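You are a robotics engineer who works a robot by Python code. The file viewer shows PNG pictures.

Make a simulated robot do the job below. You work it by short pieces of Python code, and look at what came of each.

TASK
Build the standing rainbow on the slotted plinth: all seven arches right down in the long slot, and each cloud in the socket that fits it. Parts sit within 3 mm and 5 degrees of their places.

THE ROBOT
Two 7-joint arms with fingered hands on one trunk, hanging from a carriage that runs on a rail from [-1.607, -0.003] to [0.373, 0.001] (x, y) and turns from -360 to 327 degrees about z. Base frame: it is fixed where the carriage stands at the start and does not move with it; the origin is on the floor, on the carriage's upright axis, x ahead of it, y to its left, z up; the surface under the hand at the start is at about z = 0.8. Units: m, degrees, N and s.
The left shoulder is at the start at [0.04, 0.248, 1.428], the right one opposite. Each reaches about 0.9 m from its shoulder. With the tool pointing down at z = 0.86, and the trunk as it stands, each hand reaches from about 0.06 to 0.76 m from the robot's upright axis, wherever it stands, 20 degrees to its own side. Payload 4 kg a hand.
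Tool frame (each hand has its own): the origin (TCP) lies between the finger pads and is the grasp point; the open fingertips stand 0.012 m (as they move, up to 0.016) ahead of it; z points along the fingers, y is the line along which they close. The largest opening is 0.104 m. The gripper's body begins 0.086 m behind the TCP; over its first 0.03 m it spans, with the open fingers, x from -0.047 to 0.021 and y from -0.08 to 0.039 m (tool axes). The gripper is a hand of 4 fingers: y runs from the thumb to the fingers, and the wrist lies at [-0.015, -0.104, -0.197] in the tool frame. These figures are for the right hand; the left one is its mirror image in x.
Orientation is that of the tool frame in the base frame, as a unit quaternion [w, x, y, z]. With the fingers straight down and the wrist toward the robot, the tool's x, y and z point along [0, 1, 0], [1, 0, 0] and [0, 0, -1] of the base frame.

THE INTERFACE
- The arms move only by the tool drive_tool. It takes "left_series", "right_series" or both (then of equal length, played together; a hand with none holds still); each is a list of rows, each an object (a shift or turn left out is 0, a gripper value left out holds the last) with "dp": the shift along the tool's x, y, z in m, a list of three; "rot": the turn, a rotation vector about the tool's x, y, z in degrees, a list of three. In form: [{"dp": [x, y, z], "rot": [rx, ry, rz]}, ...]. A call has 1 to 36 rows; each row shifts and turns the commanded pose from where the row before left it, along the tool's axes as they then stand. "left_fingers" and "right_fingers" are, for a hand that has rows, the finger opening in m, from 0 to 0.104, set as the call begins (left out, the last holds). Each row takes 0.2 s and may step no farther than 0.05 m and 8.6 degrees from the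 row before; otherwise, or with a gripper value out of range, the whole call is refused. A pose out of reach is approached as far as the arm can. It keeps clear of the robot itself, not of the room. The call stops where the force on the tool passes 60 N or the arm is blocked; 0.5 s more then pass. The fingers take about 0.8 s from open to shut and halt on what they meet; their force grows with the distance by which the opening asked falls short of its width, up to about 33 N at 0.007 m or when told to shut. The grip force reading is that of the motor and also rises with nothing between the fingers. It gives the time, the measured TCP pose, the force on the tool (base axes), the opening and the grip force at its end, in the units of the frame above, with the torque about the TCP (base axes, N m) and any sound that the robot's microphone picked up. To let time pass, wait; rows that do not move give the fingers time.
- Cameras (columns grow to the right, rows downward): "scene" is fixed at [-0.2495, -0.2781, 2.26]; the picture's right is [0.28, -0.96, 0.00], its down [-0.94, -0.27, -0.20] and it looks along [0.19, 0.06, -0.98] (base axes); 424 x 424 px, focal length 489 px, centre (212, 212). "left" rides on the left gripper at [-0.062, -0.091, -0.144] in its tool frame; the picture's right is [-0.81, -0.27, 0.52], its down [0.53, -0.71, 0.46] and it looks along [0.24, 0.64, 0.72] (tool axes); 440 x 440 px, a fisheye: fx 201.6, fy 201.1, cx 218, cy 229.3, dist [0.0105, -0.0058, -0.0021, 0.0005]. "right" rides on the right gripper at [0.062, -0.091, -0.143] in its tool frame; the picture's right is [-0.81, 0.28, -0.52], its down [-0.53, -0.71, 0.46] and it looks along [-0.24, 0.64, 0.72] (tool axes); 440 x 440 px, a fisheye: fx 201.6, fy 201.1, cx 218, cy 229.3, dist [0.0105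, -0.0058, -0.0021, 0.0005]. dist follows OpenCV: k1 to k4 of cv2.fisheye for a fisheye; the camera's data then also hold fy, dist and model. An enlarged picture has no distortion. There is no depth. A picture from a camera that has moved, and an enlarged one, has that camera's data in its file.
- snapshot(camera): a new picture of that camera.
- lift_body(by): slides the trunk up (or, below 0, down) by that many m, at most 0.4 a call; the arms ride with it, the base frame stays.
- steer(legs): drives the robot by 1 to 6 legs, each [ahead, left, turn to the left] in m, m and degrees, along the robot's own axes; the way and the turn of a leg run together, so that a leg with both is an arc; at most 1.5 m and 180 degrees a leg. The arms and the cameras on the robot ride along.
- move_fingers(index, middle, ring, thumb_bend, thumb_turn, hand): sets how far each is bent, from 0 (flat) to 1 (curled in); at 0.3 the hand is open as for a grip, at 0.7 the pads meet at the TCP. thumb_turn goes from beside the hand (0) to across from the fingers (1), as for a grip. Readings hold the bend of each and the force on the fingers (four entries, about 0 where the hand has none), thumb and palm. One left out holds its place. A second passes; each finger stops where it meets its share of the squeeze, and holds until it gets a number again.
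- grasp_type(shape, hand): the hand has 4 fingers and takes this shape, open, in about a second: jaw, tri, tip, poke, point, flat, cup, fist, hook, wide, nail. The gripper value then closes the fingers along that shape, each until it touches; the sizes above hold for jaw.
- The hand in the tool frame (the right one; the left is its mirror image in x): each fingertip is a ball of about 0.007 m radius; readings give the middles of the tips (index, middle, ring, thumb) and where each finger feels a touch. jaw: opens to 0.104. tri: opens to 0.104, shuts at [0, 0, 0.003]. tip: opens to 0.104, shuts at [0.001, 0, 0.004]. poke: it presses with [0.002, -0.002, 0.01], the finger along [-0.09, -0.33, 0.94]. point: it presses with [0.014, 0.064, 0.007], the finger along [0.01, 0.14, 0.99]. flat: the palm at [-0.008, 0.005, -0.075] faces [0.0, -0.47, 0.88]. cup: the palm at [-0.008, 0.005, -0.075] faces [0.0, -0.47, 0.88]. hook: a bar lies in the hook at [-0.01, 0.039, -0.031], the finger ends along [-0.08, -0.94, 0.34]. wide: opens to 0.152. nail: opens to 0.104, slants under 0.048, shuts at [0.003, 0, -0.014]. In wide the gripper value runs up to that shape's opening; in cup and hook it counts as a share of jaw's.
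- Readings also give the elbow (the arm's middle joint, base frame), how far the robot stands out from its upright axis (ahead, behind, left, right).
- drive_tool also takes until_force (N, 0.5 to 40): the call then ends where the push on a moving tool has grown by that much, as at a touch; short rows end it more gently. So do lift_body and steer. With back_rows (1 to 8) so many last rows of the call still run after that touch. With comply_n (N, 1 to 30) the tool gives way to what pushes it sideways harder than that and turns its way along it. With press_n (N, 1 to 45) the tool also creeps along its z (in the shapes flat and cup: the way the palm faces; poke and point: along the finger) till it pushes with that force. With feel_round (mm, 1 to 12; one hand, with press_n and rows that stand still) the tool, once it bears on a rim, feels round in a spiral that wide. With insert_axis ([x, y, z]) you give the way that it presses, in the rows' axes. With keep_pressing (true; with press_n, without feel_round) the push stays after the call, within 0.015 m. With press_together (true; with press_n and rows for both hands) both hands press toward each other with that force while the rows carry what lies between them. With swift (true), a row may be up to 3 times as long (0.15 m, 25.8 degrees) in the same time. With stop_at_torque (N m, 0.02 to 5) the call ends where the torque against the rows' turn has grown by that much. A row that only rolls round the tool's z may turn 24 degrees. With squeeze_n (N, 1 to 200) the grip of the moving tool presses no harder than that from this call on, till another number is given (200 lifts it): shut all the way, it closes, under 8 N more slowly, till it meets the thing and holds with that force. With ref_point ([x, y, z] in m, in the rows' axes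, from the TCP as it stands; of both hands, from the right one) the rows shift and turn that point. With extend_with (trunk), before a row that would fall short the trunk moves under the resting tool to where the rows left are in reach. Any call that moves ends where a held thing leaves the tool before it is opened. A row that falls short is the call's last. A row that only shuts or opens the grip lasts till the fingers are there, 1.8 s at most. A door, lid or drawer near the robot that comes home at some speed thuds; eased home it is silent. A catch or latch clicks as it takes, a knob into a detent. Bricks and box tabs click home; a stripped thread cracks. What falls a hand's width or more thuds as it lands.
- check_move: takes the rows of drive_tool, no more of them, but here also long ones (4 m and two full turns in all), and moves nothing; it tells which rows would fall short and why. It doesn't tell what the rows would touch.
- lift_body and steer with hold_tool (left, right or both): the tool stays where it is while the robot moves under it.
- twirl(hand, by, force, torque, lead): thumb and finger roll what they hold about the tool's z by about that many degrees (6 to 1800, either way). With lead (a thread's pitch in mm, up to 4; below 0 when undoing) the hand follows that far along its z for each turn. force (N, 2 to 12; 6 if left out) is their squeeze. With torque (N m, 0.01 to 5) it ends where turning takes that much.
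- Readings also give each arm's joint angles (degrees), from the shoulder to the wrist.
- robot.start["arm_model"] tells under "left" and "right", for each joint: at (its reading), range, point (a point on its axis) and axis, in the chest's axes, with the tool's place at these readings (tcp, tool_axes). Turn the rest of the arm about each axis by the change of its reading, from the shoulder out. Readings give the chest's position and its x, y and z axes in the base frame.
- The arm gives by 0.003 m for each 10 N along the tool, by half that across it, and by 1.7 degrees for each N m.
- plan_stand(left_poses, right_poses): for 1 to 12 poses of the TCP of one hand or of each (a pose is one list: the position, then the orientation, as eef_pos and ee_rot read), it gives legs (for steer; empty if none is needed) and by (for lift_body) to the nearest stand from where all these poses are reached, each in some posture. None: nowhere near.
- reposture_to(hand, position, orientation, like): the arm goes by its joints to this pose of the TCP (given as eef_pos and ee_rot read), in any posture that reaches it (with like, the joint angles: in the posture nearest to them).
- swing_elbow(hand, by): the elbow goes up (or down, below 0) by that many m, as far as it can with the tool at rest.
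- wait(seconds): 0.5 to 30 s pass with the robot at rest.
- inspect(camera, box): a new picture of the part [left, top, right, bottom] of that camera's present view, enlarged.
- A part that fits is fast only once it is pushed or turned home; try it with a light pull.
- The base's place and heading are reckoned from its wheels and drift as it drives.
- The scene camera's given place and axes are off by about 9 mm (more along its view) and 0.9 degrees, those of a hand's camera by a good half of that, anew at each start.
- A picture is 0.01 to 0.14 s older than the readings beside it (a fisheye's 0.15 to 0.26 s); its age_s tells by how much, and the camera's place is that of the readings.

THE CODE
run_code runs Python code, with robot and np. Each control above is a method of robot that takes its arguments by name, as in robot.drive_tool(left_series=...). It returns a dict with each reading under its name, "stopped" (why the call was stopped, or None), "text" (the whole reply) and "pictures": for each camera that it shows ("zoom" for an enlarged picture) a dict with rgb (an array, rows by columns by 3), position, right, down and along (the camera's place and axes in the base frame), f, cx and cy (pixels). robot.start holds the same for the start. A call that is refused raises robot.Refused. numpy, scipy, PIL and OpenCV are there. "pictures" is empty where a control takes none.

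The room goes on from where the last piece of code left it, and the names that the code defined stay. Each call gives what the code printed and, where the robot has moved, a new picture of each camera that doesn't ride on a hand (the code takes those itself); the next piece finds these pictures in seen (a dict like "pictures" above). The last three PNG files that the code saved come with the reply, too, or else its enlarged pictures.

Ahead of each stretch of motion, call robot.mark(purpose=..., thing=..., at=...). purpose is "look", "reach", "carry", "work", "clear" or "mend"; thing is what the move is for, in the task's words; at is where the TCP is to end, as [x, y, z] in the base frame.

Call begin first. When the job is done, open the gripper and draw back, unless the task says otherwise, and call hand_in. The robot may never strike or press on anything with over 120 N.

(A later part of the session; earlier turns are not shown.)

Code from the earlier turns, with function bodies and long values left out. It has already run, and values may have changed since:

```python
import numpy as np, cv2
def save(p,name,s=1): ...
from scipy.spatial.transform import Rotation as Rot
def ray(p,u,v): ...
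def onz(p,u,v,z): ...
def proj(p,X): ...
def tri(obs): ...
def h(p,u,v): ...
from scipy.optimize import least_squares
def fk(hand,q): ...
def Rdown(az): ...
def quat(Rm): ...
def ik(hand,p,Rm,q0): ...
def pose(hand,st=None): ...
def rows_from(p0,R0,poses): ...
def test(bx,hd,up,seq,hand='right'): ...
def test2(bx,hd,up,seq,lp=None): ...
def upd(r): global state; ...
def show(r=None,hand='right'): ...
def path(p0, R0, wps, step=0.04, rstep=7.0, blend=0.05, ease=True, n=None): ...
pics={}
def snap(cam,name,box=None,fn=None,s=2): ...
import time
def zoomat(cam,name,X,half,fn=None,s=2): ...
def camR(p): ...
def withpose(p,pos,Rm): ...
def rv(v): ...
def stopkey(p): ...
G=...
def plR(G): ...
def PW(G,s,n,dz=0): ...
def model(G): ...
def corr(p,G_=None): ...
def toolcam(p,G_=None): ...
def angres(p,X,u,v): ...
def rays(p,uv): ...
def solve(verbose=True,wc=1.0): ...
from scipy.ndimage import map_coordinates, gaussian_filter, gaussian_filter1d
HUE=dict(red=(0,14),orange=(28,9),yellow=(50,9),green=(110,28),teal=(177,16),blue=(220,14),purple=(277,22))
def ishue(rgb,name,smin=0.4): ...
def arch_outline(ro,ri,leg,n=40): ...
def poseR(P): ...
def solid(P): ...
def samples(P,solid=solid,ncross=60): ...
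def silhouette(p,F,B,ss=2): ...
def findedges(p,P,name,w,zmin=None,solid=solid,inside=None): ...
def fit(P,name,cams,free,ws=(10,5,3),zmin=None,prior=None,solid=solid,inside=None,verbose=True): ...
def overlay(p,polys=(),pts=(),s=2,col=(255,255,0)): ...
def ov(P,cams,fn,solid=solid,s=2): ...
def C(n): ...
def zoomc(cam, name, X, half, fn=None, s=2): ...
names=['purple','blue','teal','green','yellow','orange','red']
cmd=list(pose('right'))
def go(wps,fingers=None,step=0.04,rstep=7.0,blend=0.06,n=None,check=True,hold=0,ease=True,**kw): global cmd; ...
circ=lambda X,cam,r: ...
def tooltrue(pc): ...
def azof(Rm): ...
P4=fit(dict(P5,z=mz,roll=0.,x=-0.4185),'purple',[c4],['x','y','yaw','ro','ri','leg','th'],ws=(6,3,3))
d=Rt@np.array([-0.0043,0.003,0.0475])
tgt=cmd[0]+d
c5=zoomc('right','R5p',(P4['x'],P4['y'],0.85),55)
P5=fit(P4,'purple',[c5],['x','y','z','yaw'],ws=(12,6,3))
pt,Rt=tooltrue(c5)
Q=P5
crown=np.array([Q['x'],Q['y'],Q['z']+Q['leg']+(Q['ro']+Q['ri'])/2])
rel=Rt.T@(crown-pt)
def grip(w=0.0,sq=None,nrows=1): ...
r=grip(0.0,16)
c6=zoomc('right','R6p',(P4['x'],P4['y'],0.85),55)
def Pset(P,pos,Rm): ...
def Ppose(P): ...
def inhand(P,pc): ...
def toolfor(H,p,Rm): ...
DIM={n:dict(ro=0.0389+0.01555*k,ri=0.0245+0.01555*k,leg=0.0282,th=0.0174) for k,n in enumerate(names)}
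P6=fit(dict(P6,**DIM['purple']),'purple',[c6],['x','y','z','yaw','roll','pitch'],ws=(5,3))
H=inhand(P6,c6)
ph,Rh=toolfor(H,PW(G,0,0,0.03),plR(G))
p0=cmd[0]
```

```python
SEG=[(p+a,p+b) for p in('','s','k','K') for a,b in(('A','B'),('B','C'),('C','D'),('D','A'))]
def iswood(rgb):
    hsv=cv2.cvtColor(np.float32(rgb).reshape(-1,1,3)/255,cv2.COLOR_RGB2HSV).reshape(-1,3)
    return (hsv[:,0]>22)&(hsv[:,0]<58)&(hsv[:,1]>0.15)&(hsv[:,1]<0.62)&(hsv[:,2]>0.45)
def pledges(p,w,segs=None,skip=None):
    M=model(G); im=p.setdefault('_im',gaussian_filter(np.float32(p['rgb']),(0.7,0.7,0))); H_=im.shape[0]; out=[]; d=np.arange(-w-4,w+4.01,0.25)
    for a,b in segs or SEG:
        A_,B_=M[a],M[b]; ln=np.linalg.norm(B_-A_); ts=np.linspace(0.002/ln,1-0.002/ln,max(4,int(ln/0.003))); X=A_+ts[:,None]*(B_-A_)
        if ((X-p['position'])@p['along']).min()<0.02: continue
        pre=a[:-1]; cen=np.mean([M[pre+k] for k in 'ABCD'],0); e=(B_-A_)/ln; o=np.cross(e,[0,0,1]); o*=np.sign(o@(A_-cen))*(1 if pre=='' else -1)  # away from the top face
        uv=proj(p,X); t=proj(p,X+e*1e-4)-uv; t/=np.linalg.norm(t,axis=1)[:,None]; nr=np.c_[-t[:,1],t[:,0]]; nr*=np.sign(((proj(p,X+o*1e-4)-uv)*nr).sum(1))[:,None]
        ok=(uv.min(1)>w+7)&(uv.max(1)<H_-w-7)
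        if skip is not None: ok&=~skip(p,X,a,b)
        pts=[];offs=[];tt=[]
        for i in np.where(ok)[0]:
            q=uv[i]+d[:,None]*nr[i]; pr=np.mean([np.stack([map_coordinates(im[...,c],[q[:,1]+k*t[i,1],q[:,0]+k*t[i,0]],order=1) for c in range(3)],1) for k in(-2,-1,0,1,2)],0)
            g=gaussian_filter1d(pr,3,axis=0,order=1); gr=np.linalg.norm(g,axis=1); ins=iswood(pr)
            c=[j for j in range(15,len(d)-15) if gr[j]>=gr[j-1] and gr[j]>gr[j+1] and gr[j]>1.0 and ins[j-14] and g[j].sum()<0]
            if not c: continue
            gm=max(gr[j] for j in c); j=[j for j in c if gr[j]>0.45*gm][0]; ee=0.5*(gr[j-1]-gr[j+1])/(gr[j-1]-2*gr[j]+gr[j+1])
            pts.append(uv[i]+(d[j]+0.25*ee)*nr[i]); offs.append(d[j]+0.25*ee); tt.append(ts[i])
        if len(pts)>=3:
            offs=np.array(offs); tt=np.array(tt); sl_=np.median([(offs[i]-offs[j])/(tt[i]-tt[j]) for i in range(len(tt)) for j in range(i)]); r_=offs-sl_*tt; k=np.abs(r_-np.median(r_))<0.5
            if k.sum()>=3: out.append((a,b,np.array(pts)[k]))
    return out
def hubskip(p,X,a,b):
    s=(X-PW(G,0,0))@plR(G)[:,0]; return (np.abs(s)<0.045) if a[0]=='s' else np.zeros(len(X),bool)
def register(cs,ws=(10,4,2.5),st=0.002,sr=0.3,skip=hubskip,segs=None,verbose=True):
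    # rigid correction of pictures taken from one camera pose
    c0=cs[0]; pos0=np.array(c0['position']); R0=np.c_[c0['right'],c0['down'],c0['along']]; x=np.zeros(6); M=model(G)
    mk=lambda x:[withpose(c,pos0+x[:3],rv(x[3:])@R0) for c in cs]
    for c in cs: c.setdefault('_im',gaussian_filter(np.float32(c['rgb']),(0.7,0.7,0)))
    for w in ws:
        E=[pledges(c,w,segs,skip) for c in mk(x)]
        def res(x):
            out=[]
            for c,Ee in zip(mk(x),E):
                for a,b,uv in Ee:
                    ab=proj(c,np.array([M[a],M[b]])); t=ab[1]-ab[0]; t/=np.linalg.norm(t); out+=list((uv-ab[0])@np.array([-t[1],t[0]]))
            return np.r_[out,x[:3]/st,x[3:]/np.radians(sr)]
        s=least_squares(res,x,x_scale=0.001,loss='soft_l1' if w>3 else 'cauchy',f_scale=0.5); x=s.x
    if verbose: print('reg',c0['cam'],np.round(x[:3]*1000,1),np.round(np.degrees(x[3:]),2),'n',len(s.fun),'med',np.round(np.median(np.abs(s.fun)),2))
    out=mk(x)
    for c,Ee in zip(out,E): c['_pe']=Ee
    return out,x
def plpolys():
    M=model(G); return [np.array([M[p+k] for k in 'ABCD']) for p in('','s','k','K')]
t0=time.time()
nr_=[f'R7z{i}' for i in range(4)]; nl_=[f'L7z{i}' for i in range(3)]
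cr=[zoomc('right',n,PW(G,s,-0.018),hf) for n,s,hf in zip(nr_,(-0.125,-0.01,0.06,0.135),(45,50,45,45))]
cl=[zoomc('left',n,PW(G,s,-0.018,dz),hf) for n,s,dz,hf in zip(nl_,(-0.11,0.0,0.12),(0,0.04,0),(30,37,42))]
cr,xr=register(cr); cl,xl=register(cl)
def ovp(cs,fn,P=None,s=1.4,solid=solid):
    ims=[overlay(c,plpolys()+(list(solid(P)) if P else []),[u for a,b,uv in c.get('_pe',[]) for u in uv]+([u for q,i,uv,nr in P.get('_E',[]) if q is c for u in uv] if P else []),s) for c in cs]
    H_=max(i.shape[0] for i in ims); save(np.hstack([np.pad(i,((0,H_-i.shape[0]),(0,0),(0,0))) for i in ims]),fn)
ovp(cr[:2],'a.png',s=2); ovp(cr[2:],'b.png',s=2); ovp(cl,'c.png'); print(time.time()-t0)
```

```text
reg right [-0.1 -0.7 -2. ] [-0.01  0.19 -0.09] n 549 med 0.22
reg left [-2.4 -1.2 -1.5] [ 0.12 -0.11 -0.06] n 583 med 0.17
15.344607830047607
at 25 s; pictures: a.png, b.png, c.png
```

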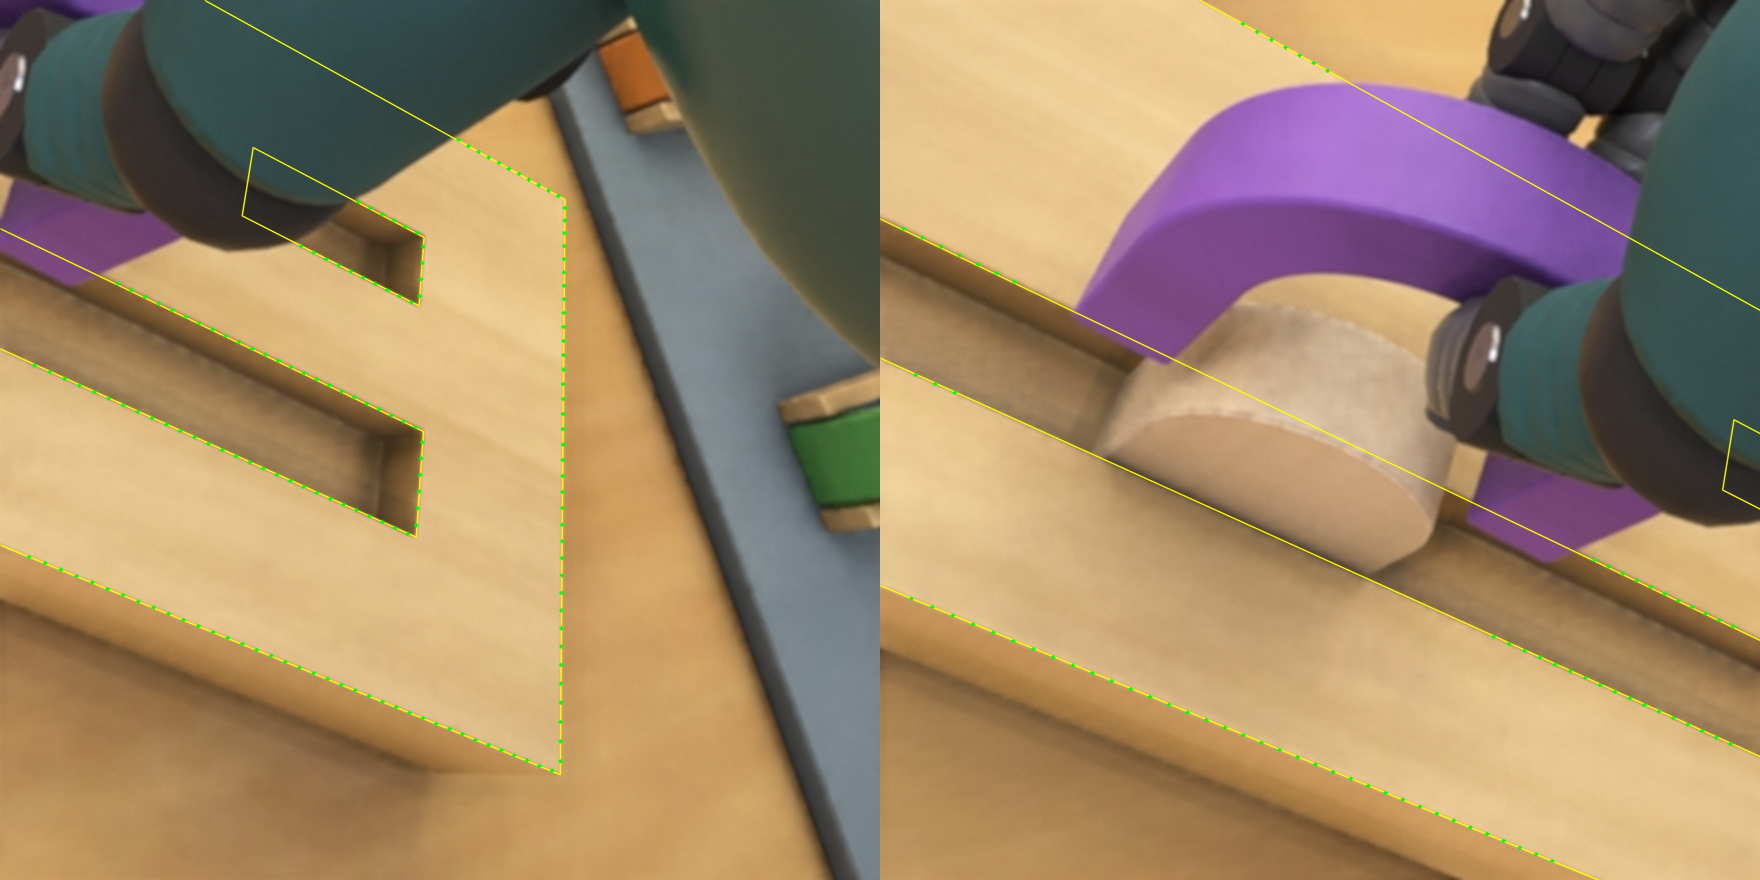

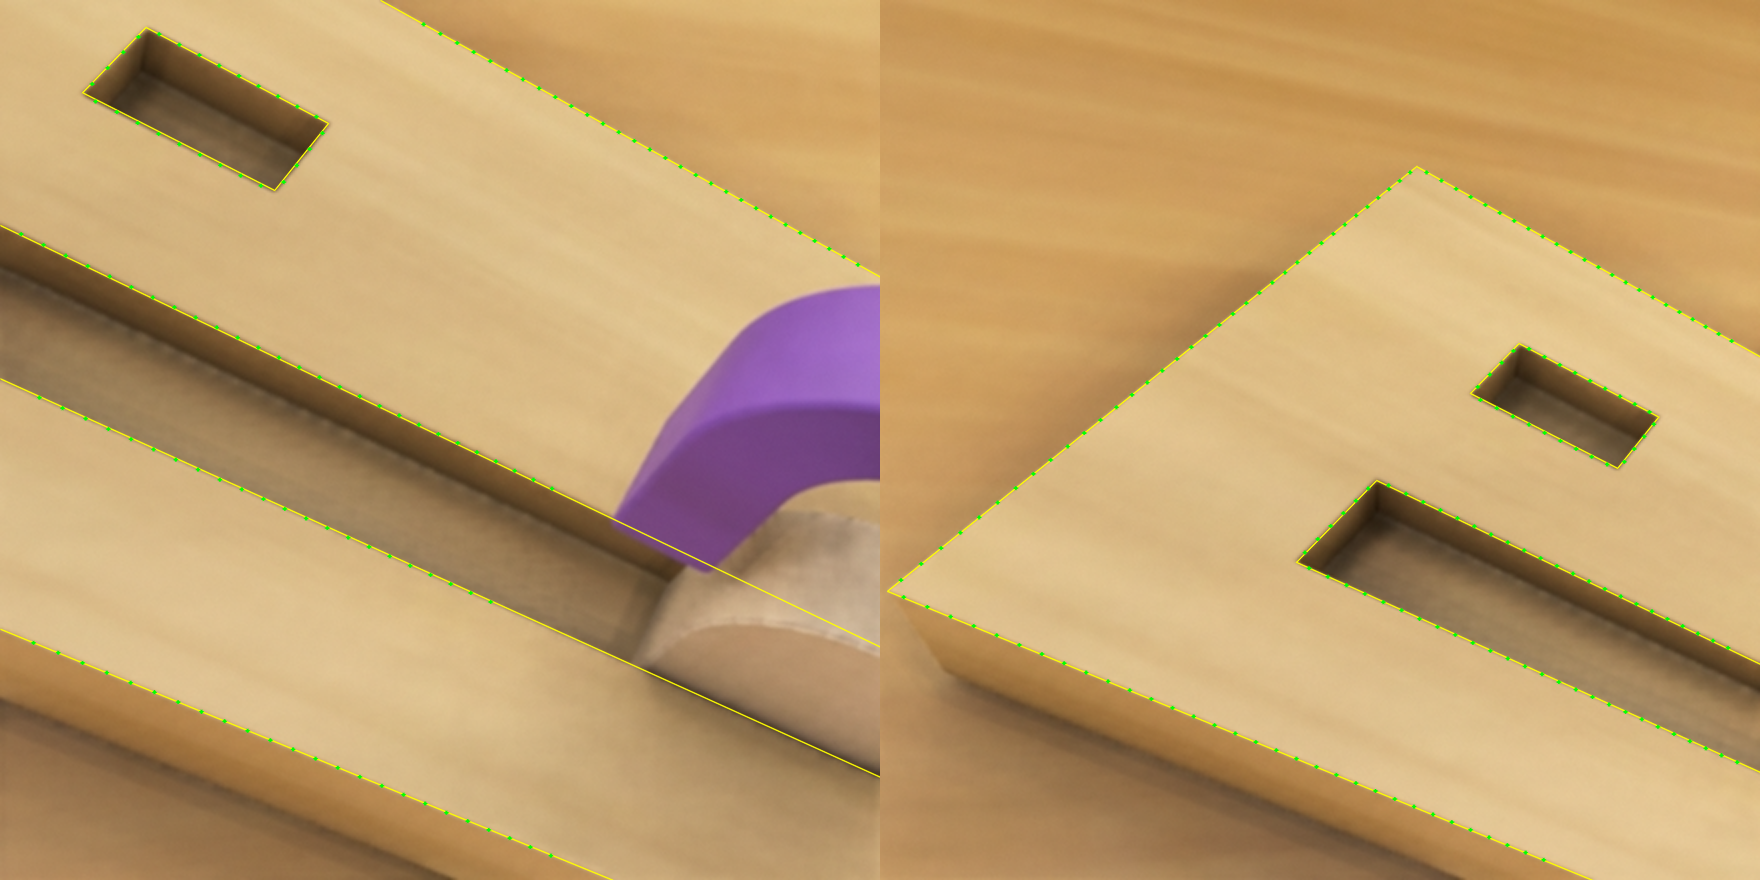

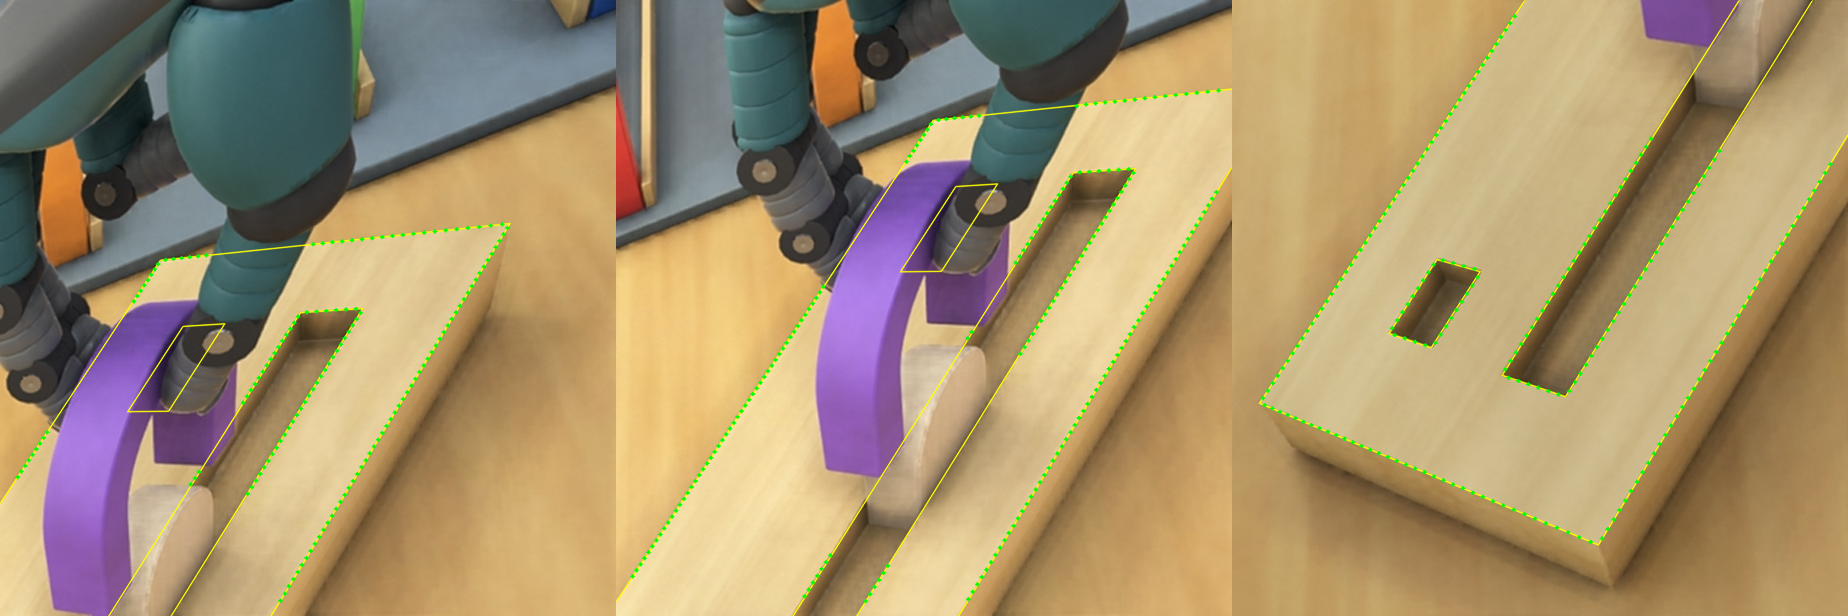

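```python
EDG=[]
for n,c in list(zip(nr_,cr))+list(zip(nl_,cl)):
    EDG+=[(n,a,b,uv) for a,b,uv in c['_pe']]
for n in('R2a','R2b','R3pl','L3a','L3b','S3pl'):
    EDG+=[(n,a,b,uv) for a,b,uv in pledges(C(n),2.5,skip=hubskip)]
solve(wc=0.6)
print({k:round(float(v)*1000,1) for k,v in G.items() if '@24' in k})
cr,xr=register([C(n) for n in nr_],ws=(3,2.5)); cl,xl=register([C(n) for n in nl_],ws=(3,2.5))
def loc(X): return (np.array(X)-PW(G,0,0))@plR(G)
def depth(c,u,v,X):
    zs=np.linspace(-0.03,0,301); e=np.linalg.norm(proj(c,X+zs[:,None]*[0,0,1])-[u/2-.25,v/2-.25],axis=1); return zs[e.argmin()],e.min()
M=model(G)
print('depth',depth(cr[0],381,454,M['sC']),depth(cr[3],501,514,M['sB']),depth(cr[2],142,75,M['kB']),depth(cr[0],389,250,M['KC']),depth(cl[0],298*2/1.4,345*2/1.4,M['sC']))
def rel(P,ref=(0,0)):
    p,Rm=Ppose(P); Rl=plR(G).T@Rm
    if Rl[0,0]<0: Rl=Rl@rv([0,0,np.pi])
    l=loc(p)-[ref[0],ref[1],0]; e=Rot.from_matrix(Rl).as_euler('ZXY',degrees=True)
    s=f"  s,n,h={np.round(l*1000,2)} yaw,roll,pitch={np.round(e,2)}"
    if 'ro' in P:
        r_=(P['ro']+P['ri'])/2; s+=f" feet -:{np.round((l+Rl@[-r_,0,0]+[r_,0,0])*1000,2)} +:{np.round((l+Rl@[r_,0,0]-[r_,0,0])*1000,2)}"
    print(s); return l,Rl
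pt,Rt=tooltrue(cr[1]); P7=Pset(P6,pt+Rt@H[0],Rt@H[1]); rel(P7)
F6=['x','y','z','yaw','roll','pitch']
P7=fit(P7,'purple',[cr[1],cl[1]],F6,ws=(12,6,3)); rel(P7)
P7b=fit(P7,'purple',[cr[1],cl[1]],F6+['ro','ri','leg','th'],ws=(3,3)); rel(P7b)
ovp([cr[1],cl[1]],'a.png',P7b,2)
```

```text
cost 74.93244685739916 2899
px=327.7±0.8, py=-267.5±0.8, pyaw=-522.5±1.8, pz=831.6±1.2, tz=800.3±2.0, hl=169.8±0.3, n1=36.8±0.1, n2=-72.8±0.1, sl=133.7±0.2, sw=9.5±0.0, ks=117.9±0.2, kl=14.5±0.0, kn=-40.0±0.1, kw=7.5±0.0, Ks=-108.0±0.2, Kl=22.4±0.1, Kn=-39.9±0.1, Kw=7.4±0.0, mx=-164.8±0.9, my=-227.2±0.8, myaw=1.1±1.8, mlx=260.4±0.5, mly=189.5±0.5, mz=804.0±1.4, bx=-3.5±1.5, by=-2.3±1.2, byaw=0.9±1.9, right0=4.5±0.5, right1=2.1±0.6, right2=-0.6±1.2, right3=5.3±1.7, right4=6.1±1.5, right5=-2.2±1.5, left0=-0.5±0.8, left1=1.9±0.8, left2=-0.7±1.6, left3=-6.4±1.8, left4=8.9±1.6, left5=0.0±1.7, scene0=-0.1±4.7, scene1=0.5±5.0, scene2=-7.9±2.4, scene3=-8.7±3.3, scene4=23.1±3.2, scene5=16.4±1.8
yaw -29.9360309152054
[('S3pl', 'B', [-0.1, -1.6]), ('R3pl', 'sD', [-1.3, 0.0]), ('R3pl', 'D0', [-2.6, 0.3]), ('R2a', 'D', [-1.4, 0.1]), ('R2b', 'kD', [-1.3, -0.9]), ('L2a', 'A', [-1.6, -0.2]), ('S3pl', 'C-D', [1.3, 0.8])]
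{'right@24.9_0': -0.1, 'right@24.9_1': -0.2, 'right@24.9_2': -0.7, 'right@24.9_3': 0.7, 'right@24.9_4': -0.0, 'right@24.9_5': -0.0, 'left@24.9_0': -0.5, 'left@24.9_1': -0.1, 'left@24.9_2': -0.3, 'left@24.9_3': -0.2, 'left@24.9_4': -0.9, 'left@24.9_5': -0.4}
reg right [ 0.2  0.  -0.1] [-0.02  0.03 -0.01] n 551 med 0.07
reg left [-0.1 -0.1  0.1] [ 0.01 -0.02 -0.  ] n 582 med 0.09
depth (np.float64(-0.0132), np.float64(7.234230258478542)) (np.float64(-0.013600000000000001), np.float64(2.2434405797675985)) (np.float64(-0.013500000000000002), np.float64(1.2143431937838458)) (np.float64(-0.011100000000000002), np.float64(0.6822369254348081)) (np.float64(-0.013500000000000002), np.float64(0.9427409005230589))
  s,n,h=[ 0.32 -2.28 31.13] yaw,roll,pitch=[-0.25 -0.1  -0.16] feet -:[ 0.32 -2.14 31.05] +:[ 0.32 -2.41 31.22]
purple x=326.4±0.4 y=-268.9±0.3 z=864.5±0.4 yaw=-33.20±0.46 roll=-0.95±0.41 pitch=0.58±0.63 n [46, 67] med 0.73
  s,n,h=[-0.38 -1.85 32.87] yaw,roll,pitch=[-3.26 -0.95  0.58] feet -:[-0.33 -0.04 33.2 ] +:[-0.44 -3.66 32.55]
purple x=327.0±0.8 y=-268.8±0.5 z=864.5±1.1 yaw=-32.54±0.63 roll=-0.12±0.97 pitch=-0.63±1.15 ro=40.1±0.7 ri=25.4±0.7 leg=26.5±1.3 th=16.9±0.5 n [43, 65] med 0.39
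  s,n,h=[-0.01 -1.45 32.88] yaw,roll,pitch=[-2.6  -0.12 -0.63] feet -:[ 0.02  0.04 32.53] +:[-0.05 -2.94 33.24]
at 25 s; pictures: a.png
```

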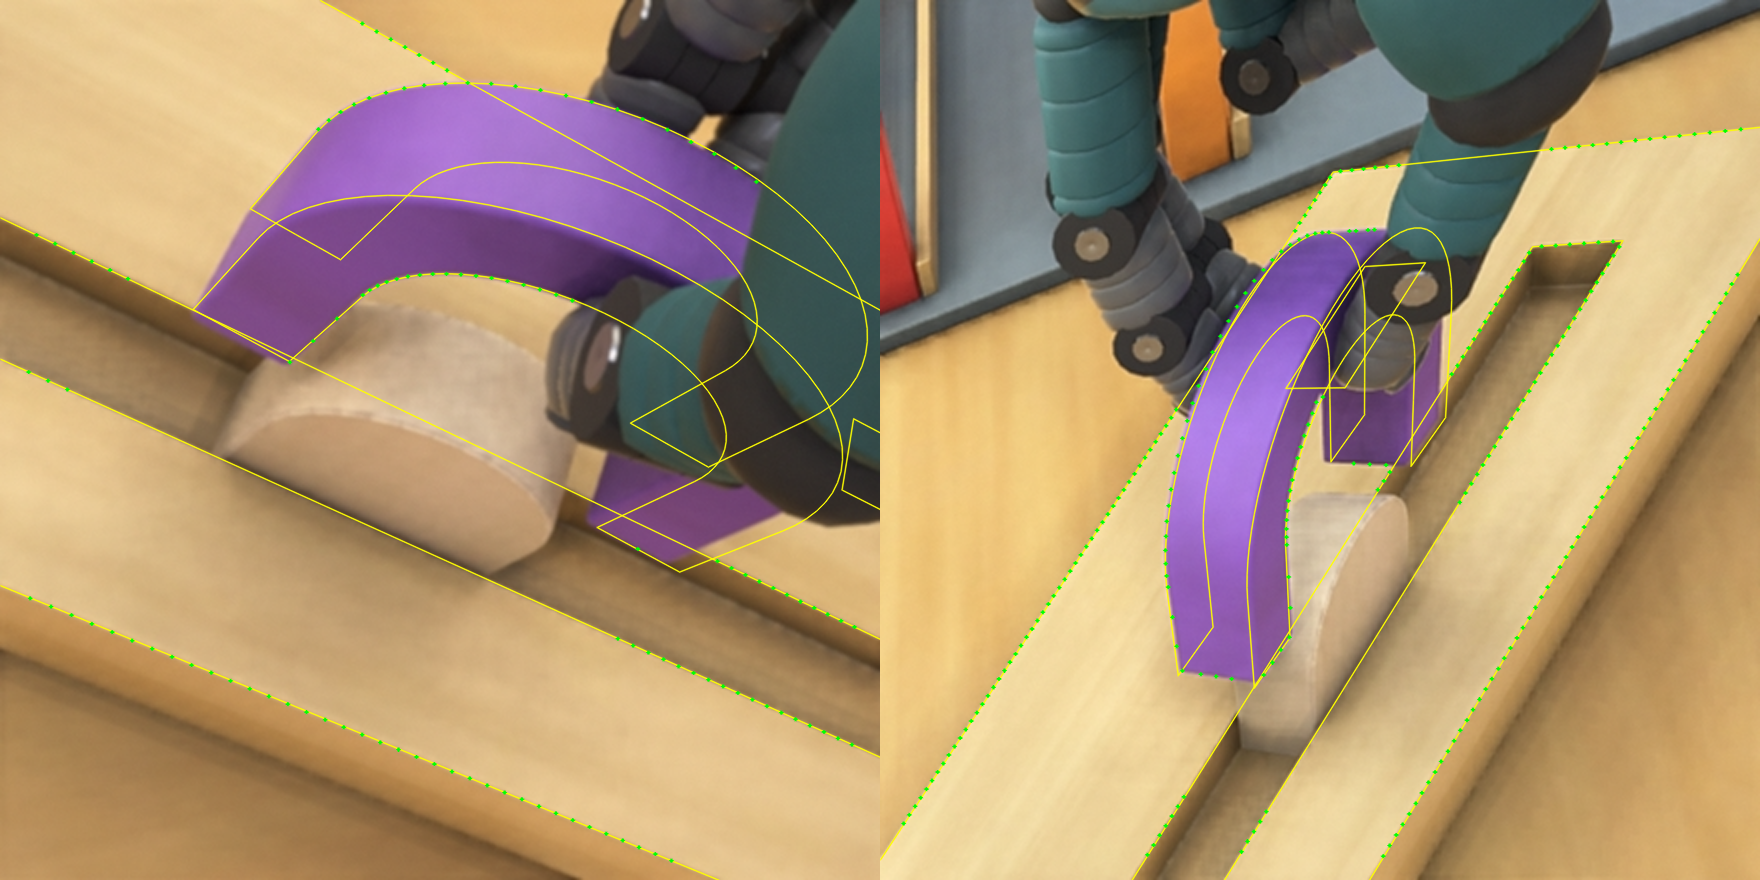

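```python
HUE['purple']=(285,40)
def ishue(rgb,name,smin=0.28):
    hsv=cv2.cvtColor(np.float32(rgb).reshape(-1,1,3)/255,cv2.COLOR_RGB2HSV).reshape(-1,3); h0,w=HUE[name]
    if name in('orange','yellow'): smin=0.62
    if name in('blue','teal','red'): smin=0.4
    return (np.abs((hsv[:,0]-h0+180)%360-180)<w)&(hsv[:,1]>smin)
P7=Pset(P6,pt+Rt@H[0],Rt@H[1])
P7=fit(P7,'purple',[cr[1],cl[1]],F6,ws=(14,10,8,6,4,3)); rel(P7)
P7b=fit(P7,'purple',[cr[1],cl[1],cr[2],cl[0]],F6+['ro','ri','leg','th'],ws=(4,3,3)); rel(P7b)
ovp([cr[1],cl[1]],'a.png',P7b,2)
```

```text
purple x=327.8±0.4 y=-269.7±0.2 z=864.9±0.4 yaw=-31.70±0.31 roll=-0.04±0.37 pitch=-1.62±0.74 n [53, 67] med 0.41
  s,n,h=[ 1.19 -1.82 33.24] yaw,roll,pitch=[-1.76 -0.04 -1.62] feet -:[ 1.22 -0.84 32.34] +:[ 1.16 -2.79 34.13]
purple x=326.5±0.5 y=-268.9±0.2 z=863.5±0.7 yaw=-31.10±0.28 roll=0.67±0.38 pitch=-0.66±0.45 ro=40.3±0.3 ri=26.1±0.4 leg=27.0±0.5 th=17.3±0.3 n [53, 72, 29, 68] med 0.28
  s,n,h=[-0.33 -1.74 31.91] yaw,roll,pitch=[-1.16  0.67 -0.66] feet -:[-0.32 -1.06 31.53] +:[-0.34 -2.42 32.29]
at 25 s; pictures: a.png
```

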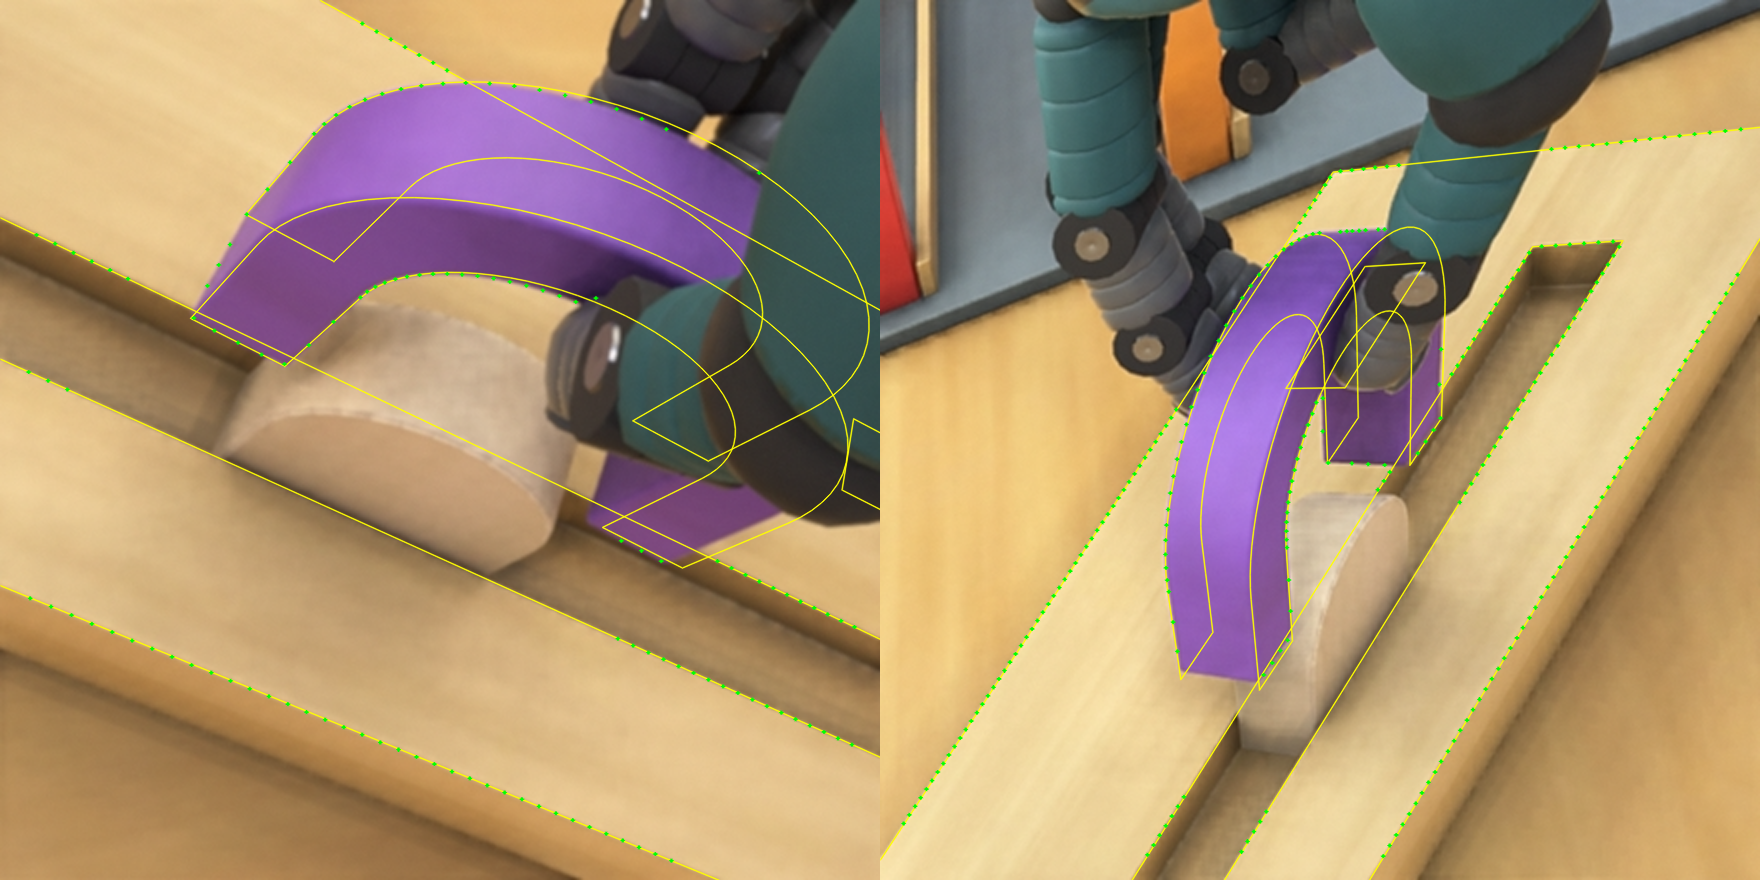

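```python
Pi=Pset(P6,pt+Rt@H[0],Rt@H[1])
Pa=fit(Pi,'purple',[cr[1]],F6,ws=(14,10,8,6,4,3)); rel(Pa)
Pb=fit(Pi,'purple',[cl[1]],F6,ws=(14,10,8,6,4,3)); rel(Pb)
ovp([cr[1],cl[1]],'a.png',Pa,2); ovp([cr[1],cl[1]],'b.png',Pb,2)
for k,(a,b) in dict(f1=((288,363),(1251-880,683)),f2=((587,520),(1410-880,465)),f3=((195,316),(1250-880,683))).items(): 
    X,e=tri([h(cr[1],*a),h(cl[1],*b)]); print(k,loc(X)*1000,e)
```

```text
purple x=327.4±0.4 y=-269.8±0.3 z=862.4±0.9 yaw=-31.75±0.29 roll=0.03±0.33 pitch=-0.25±0.59 n [64] med 0.16
  s,n,h=[ 0.88 -2.13 30.75] yaw,roll,pitch=[-1.81  0.03 -0.25] feet -:[ 0.9  -1.13 30.61] +:[ 0.87 -3.13 30.89]
purple x=324.9±1.3 y=-268.9±0.3 z=863.3±1.0 yaw=-32.31±0.41 roll=0.04±0.38 pitch=0.11±0.57 n [74] med 0.16
  s,n,h=[-1.7  -2.55 31.71] yaw,roll,pitch=[-2.38  0.04  0.11] feet -:[-1.67 -1.24 31.77] +:[-1.72 -3.87 31.65]
f1 [21.7719 -4.504  11.357 ] [np.float64(0.0010150554982924088), np.float64(0.0010150554982925036)]
f2 [-21.8784   9.2618  35.8464] [np.float64(3.530329479131723e-05), np.float64(3.530329479130293e-05)]
f3 [39.7494  4.9179 33.4023] [np.float64(0.0009444378046686967), np.float64(0.0009444378046686519)]
at 25 s; pictures: a.png, b.png
```

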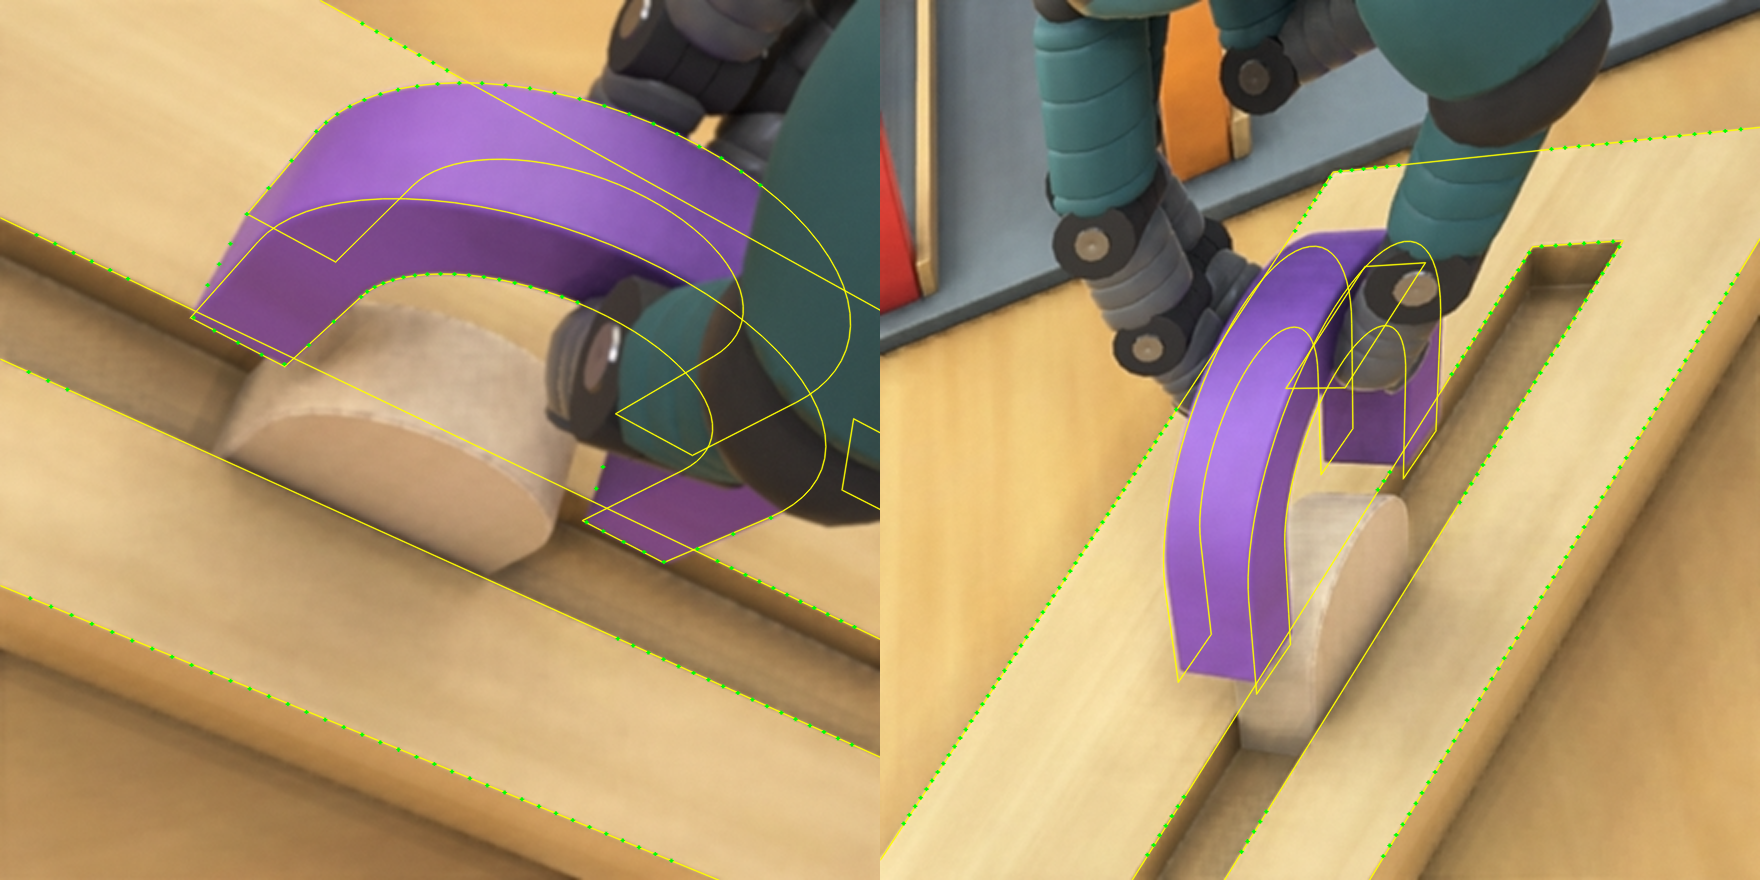

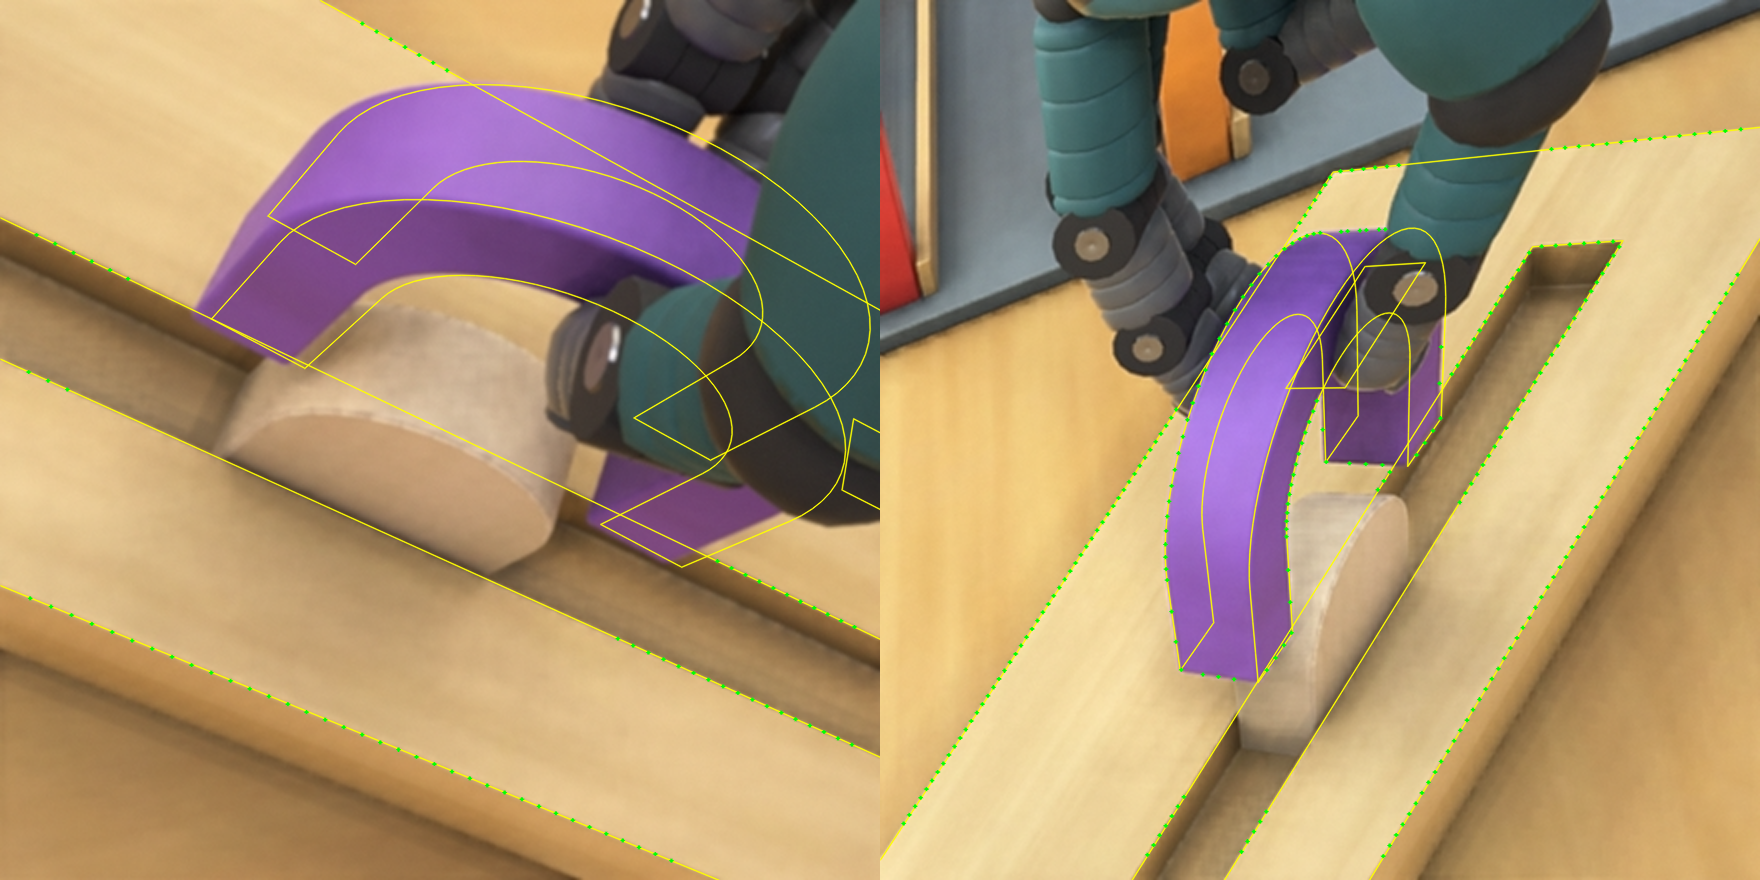

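```python
def fitE(P,E,free,solid=solid,prior=None,verbose=True,fs=0.6):
    P={k:v for k,v in P.items() if k!='_E'}; P0=dict(P); prior=prior or {}
    def res(x):
        Q=dict(P); Q.update(zip(free,x)); X=samples(Q,solid)[0]
        return np.concatenate([((proj(p,X[i])-uv)*nr).sum(1) for p,i,uv,nr in E]+[[(Q[k]-P0[k])/s*2 for k,s in prior.items()]])
    s=least_squares(res,[P[k] for k in free],x_scale='jac',loss='soft_l1',f_scale=1.0)
    s=least_squares(res,s.x,x_scale='jac',loss='cauchy',f_scale=fs); P.update(zip(free,s.x))
    if verbose: print(' '.join(f"{k}={P[k]*1000:.1f}" for k in free if k not in F6),'n',[len(e[1]) for e in E],'med',np.round(np.median(np.abs(s.fun)),2),'p90',np.round(np.percentile(np.abs(s.fun),90),2))
    P['_E']=E; return P
Pj=fitE(Pa,Pa['_E']+Pb['_E'],F6); rel(Pj)
Pk=fitE(Pa,Pa['_E']+Pb['_E'],F6+['ro','ri','leg','th']); rel(Pk)
Pk=fit(Pk,'purple',[cr[1],cl[1],cr[2],cl[0]],F6+['ro','ri','leg','th'],ws=(3,3)); rel(Pk)
ovp([cr[1],cl[1]],'a.png',Pk,2)
```

```text
n [64, 74] med 0.59 p90 3.26
  s,n,h=[ 1.2  -1.69 33.29] yaw,roll,pitch=[-1.82 -0.08 -1.31] feet -:[ 1.22 -0.68 32.57] +:[ 1.17 -2.7  34.02]
ro=39.4 ri=24.7 leg=28.9 th=16.8 n [64, 74] med 0.55 p90 2.81
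  s,n,h=[ 0.63 -2.19 31.8 ] yaw,roll,pitch=[-2.04 -1.17 -0.63] feet -:[ 0.65 -1.05 31.45] +:[ 0.61 -3.32 32.15]
purple x=327.8±0.4 y=-269.5±0.2 z=865.0±0.9 yaw=-31.69±0.26 roll=0.26±0.36 pitch=-1.86±0.61 ro=39.1±0.3 ri=24.6±0.3 leg=27.8±0.7 th=17.1±0.2 n [55, 72, 25, 65] med 0.28
  s,n,h=[ 1.13 -1.65 33.34] yaw,roll,pitch=[-1.76  0.26 -1.86] feet -:[ 1.16 -0.67 32.3 ] +:[ 1.1  -2.63 34.37]
at 25 s; pictures: a.png
```

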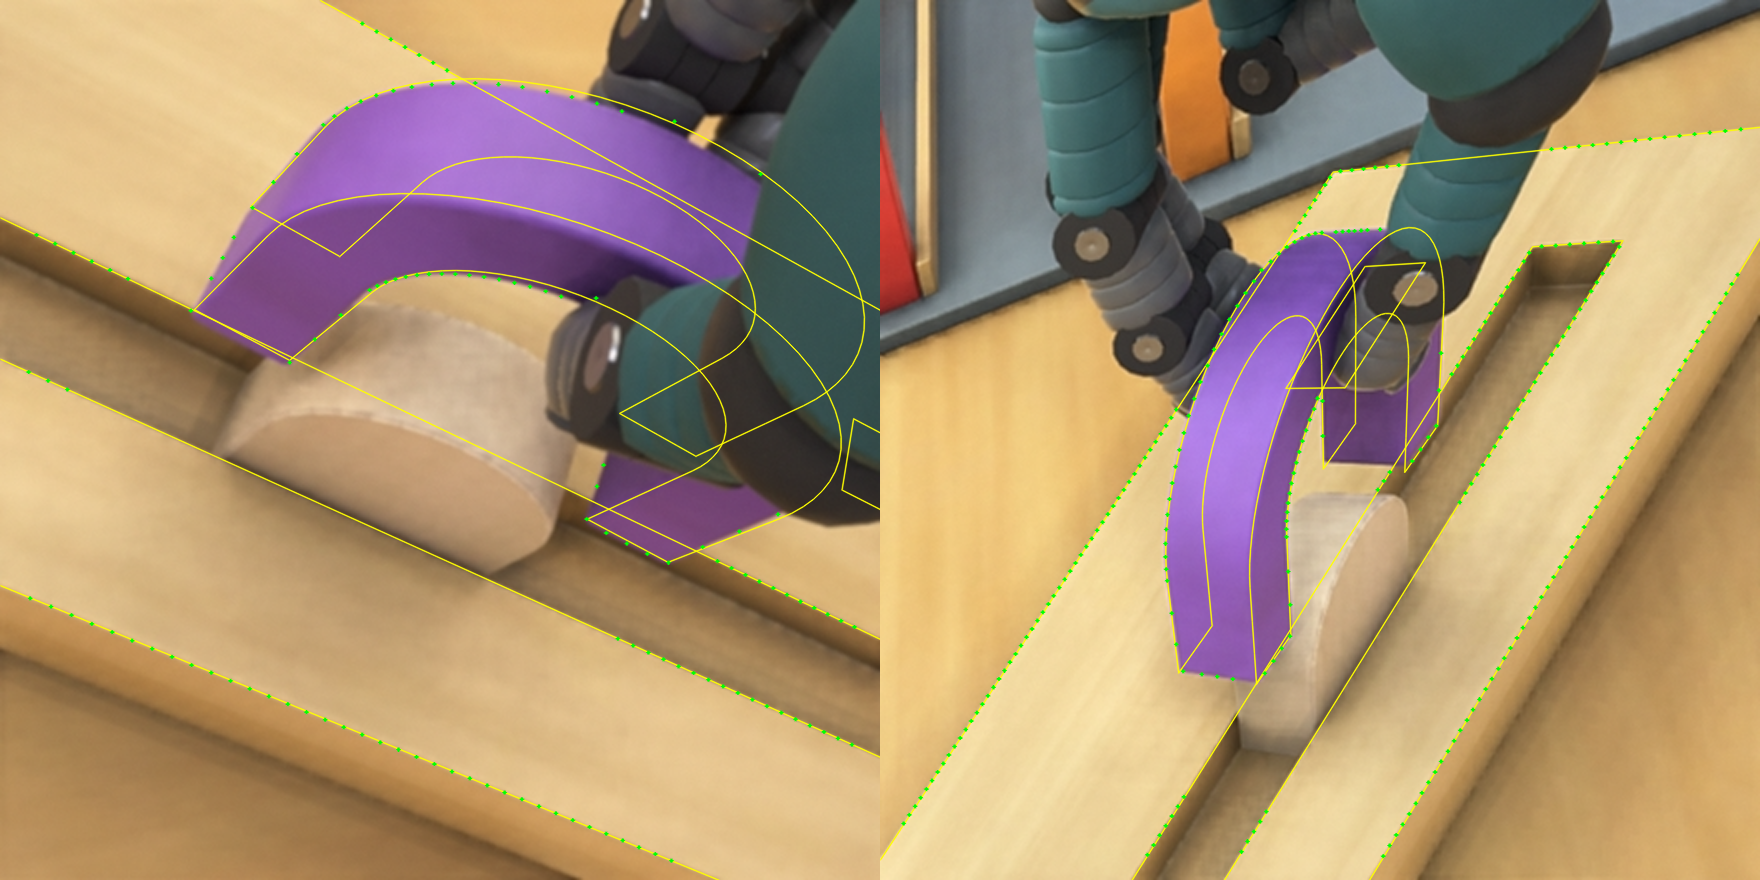

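```python
print([ (n,pics[n]['age_s']) for n in nr_+nl_]); print('cmd',cmd[0],'tool by right cam',tooltrue(cr[1])[0],'reported',tooltrue(C('R7'))[0])
r=upd(robot.wait(seconds=0.5)); show()
cnt=[7]
def measure(rz,lz,segs=None,skip=hubskip,ws=(8,4,2.5)):
    cnt[0]+=1
    cr=[zoomc('right',f'R{cnt[0]}z{i}',PW(G,*X),hf) for i,(X,hf) in enumerate(rz)]
    cl=[zoomc('left',f'L{cnt[0]}z{i}',PW(G,*X),hf) for i,(X,hf) in enumerate(lz)]
    cr,_=register(cr,ws=ws,segs=segs,skip=skip); cl,_=register(cl,ws=ws,segs=segs,skip=skip); return cr,cl
RZ=[((s,-0.018,0),hf) for s,hf in zip((-0.125,-0.01,0.06,0.135),(45,50,45,45))]
LZ=[((s,-0.018,dz),hf) for s,dz,hf in zip((-0.11,0.0,0.12),(0,0.04,0),(30,37,42))]
cr,cl=measure(RZ,LZ)
Pa=fit(Pa,'purple',[cr[1]],F6,ws=(6,4,3)); rel(Pa)
Pb=fit(Pb,'purple',[cl[1]],F6,ws=(10,8,6,4,3)); rel(Pb)
Pj=fitE(Pa,Pa['_E']+Pb['_E'],F6); rel(Pj)
Pk=fitE(Pa,Pa['_E']+Pb['_E'],F6+['ro','ri','leg','th']); rel(Pk)
ovp([cr[1],cl[1]],'a.png',Pk,2); print(tooltrue(cr[1])[0])
```

```text
[('R7z0', 0.182), ('R7z1', 0.182), ('R7z2', 0.182), ('R7z3', 0.182), ('L7z0', 0.245), ('L7z1', 0.245), ('L7z2', 0.245)]
cmd [ 0.3287 -0.2665  0.92  ] tool by right cam [ 0.3285 -0.2683  0.9218] reported [ 0.3285 -0.2683  0.9218]
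t=25.4 stop=None right p=[ 0.3295 -0.2652  0.9228] az=-122.53 zax=[-0.0114 -0.0321 -0.9994] F=[0.2, -0.4, -0.7] M=[0.0, 0.01, -0.02] w=0.0108 gf=16.2 ff=[8.7, 7.3, 0.1, 0.1, 16.0, 0.1]
   q=[-19.2, 2.2, -51.2, 99.1, -52.5, -81.9, 88.4] elbow=[0.1002, 0.048, 1.1727] chest=[0.336, -0.0, 1.4872]
reg right [-0.8  0.6 -0.4] [-0.04 -0.05 -0.  ] n 551 med 0.07
reg left [-1.  -1.3  1. ] [-0.08 -0.01  0.02] n 583 med 0.07
purple x=326.7±0.3 y=-269.3±0.3 z=862.5±0.9 yaw=-31.70±0.30 roll=0.05±0.34 pitch=-0.39±0.58 n [63] med 0.16
  s,n,h=[ 0.06 -2.01 30.88] yaw,roll,pitch=[-1.77  0.05 -0.39] feet -:[ 0.07 -1.04 30.66] +:[ 0.04 -2.99 31.09]
purple x=324.7±1.3 y=-268.4±0.3 z=862.2±1.1 yaw=-31.95±0.34 roll=-0.12±0.34 pitch=0.16±0.55 n [74] med 0.11
  s,n,h=[-2.18 -2.27 30.55] yaw,roll,pitch=[-2.02 -0.12  0.16] feet -:[-2.16 -1.16 30.64] +:[-2.2  -3.39 30.46]
 n [63, 74] med 0.32 p90 0.99
  s,n,h=[ 0.16 -1.47 32.29] yaw,roll,pitch=[-1.83 -0.37 -0.09] feet -:[ 0.18 -0.45 32.24] +:[ 0.15 -2.48 32.34]
ro=38.8 ri=24.5 leg=27.5 th=17.2 n [63, 74] med 0.14 p90 0.53
  s,n,h=[ 0.44 -1.02 33.11] yaw,roll,pitch=[-1.76  0.11 -0.37] feet -:[ 0.45 -0.05 32.9 ] +:[ 0.42 -1.99 33.32]
[ 0.3278 -0.2677  0.922 ]
at 25 s; pictures: scene, a.png
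```

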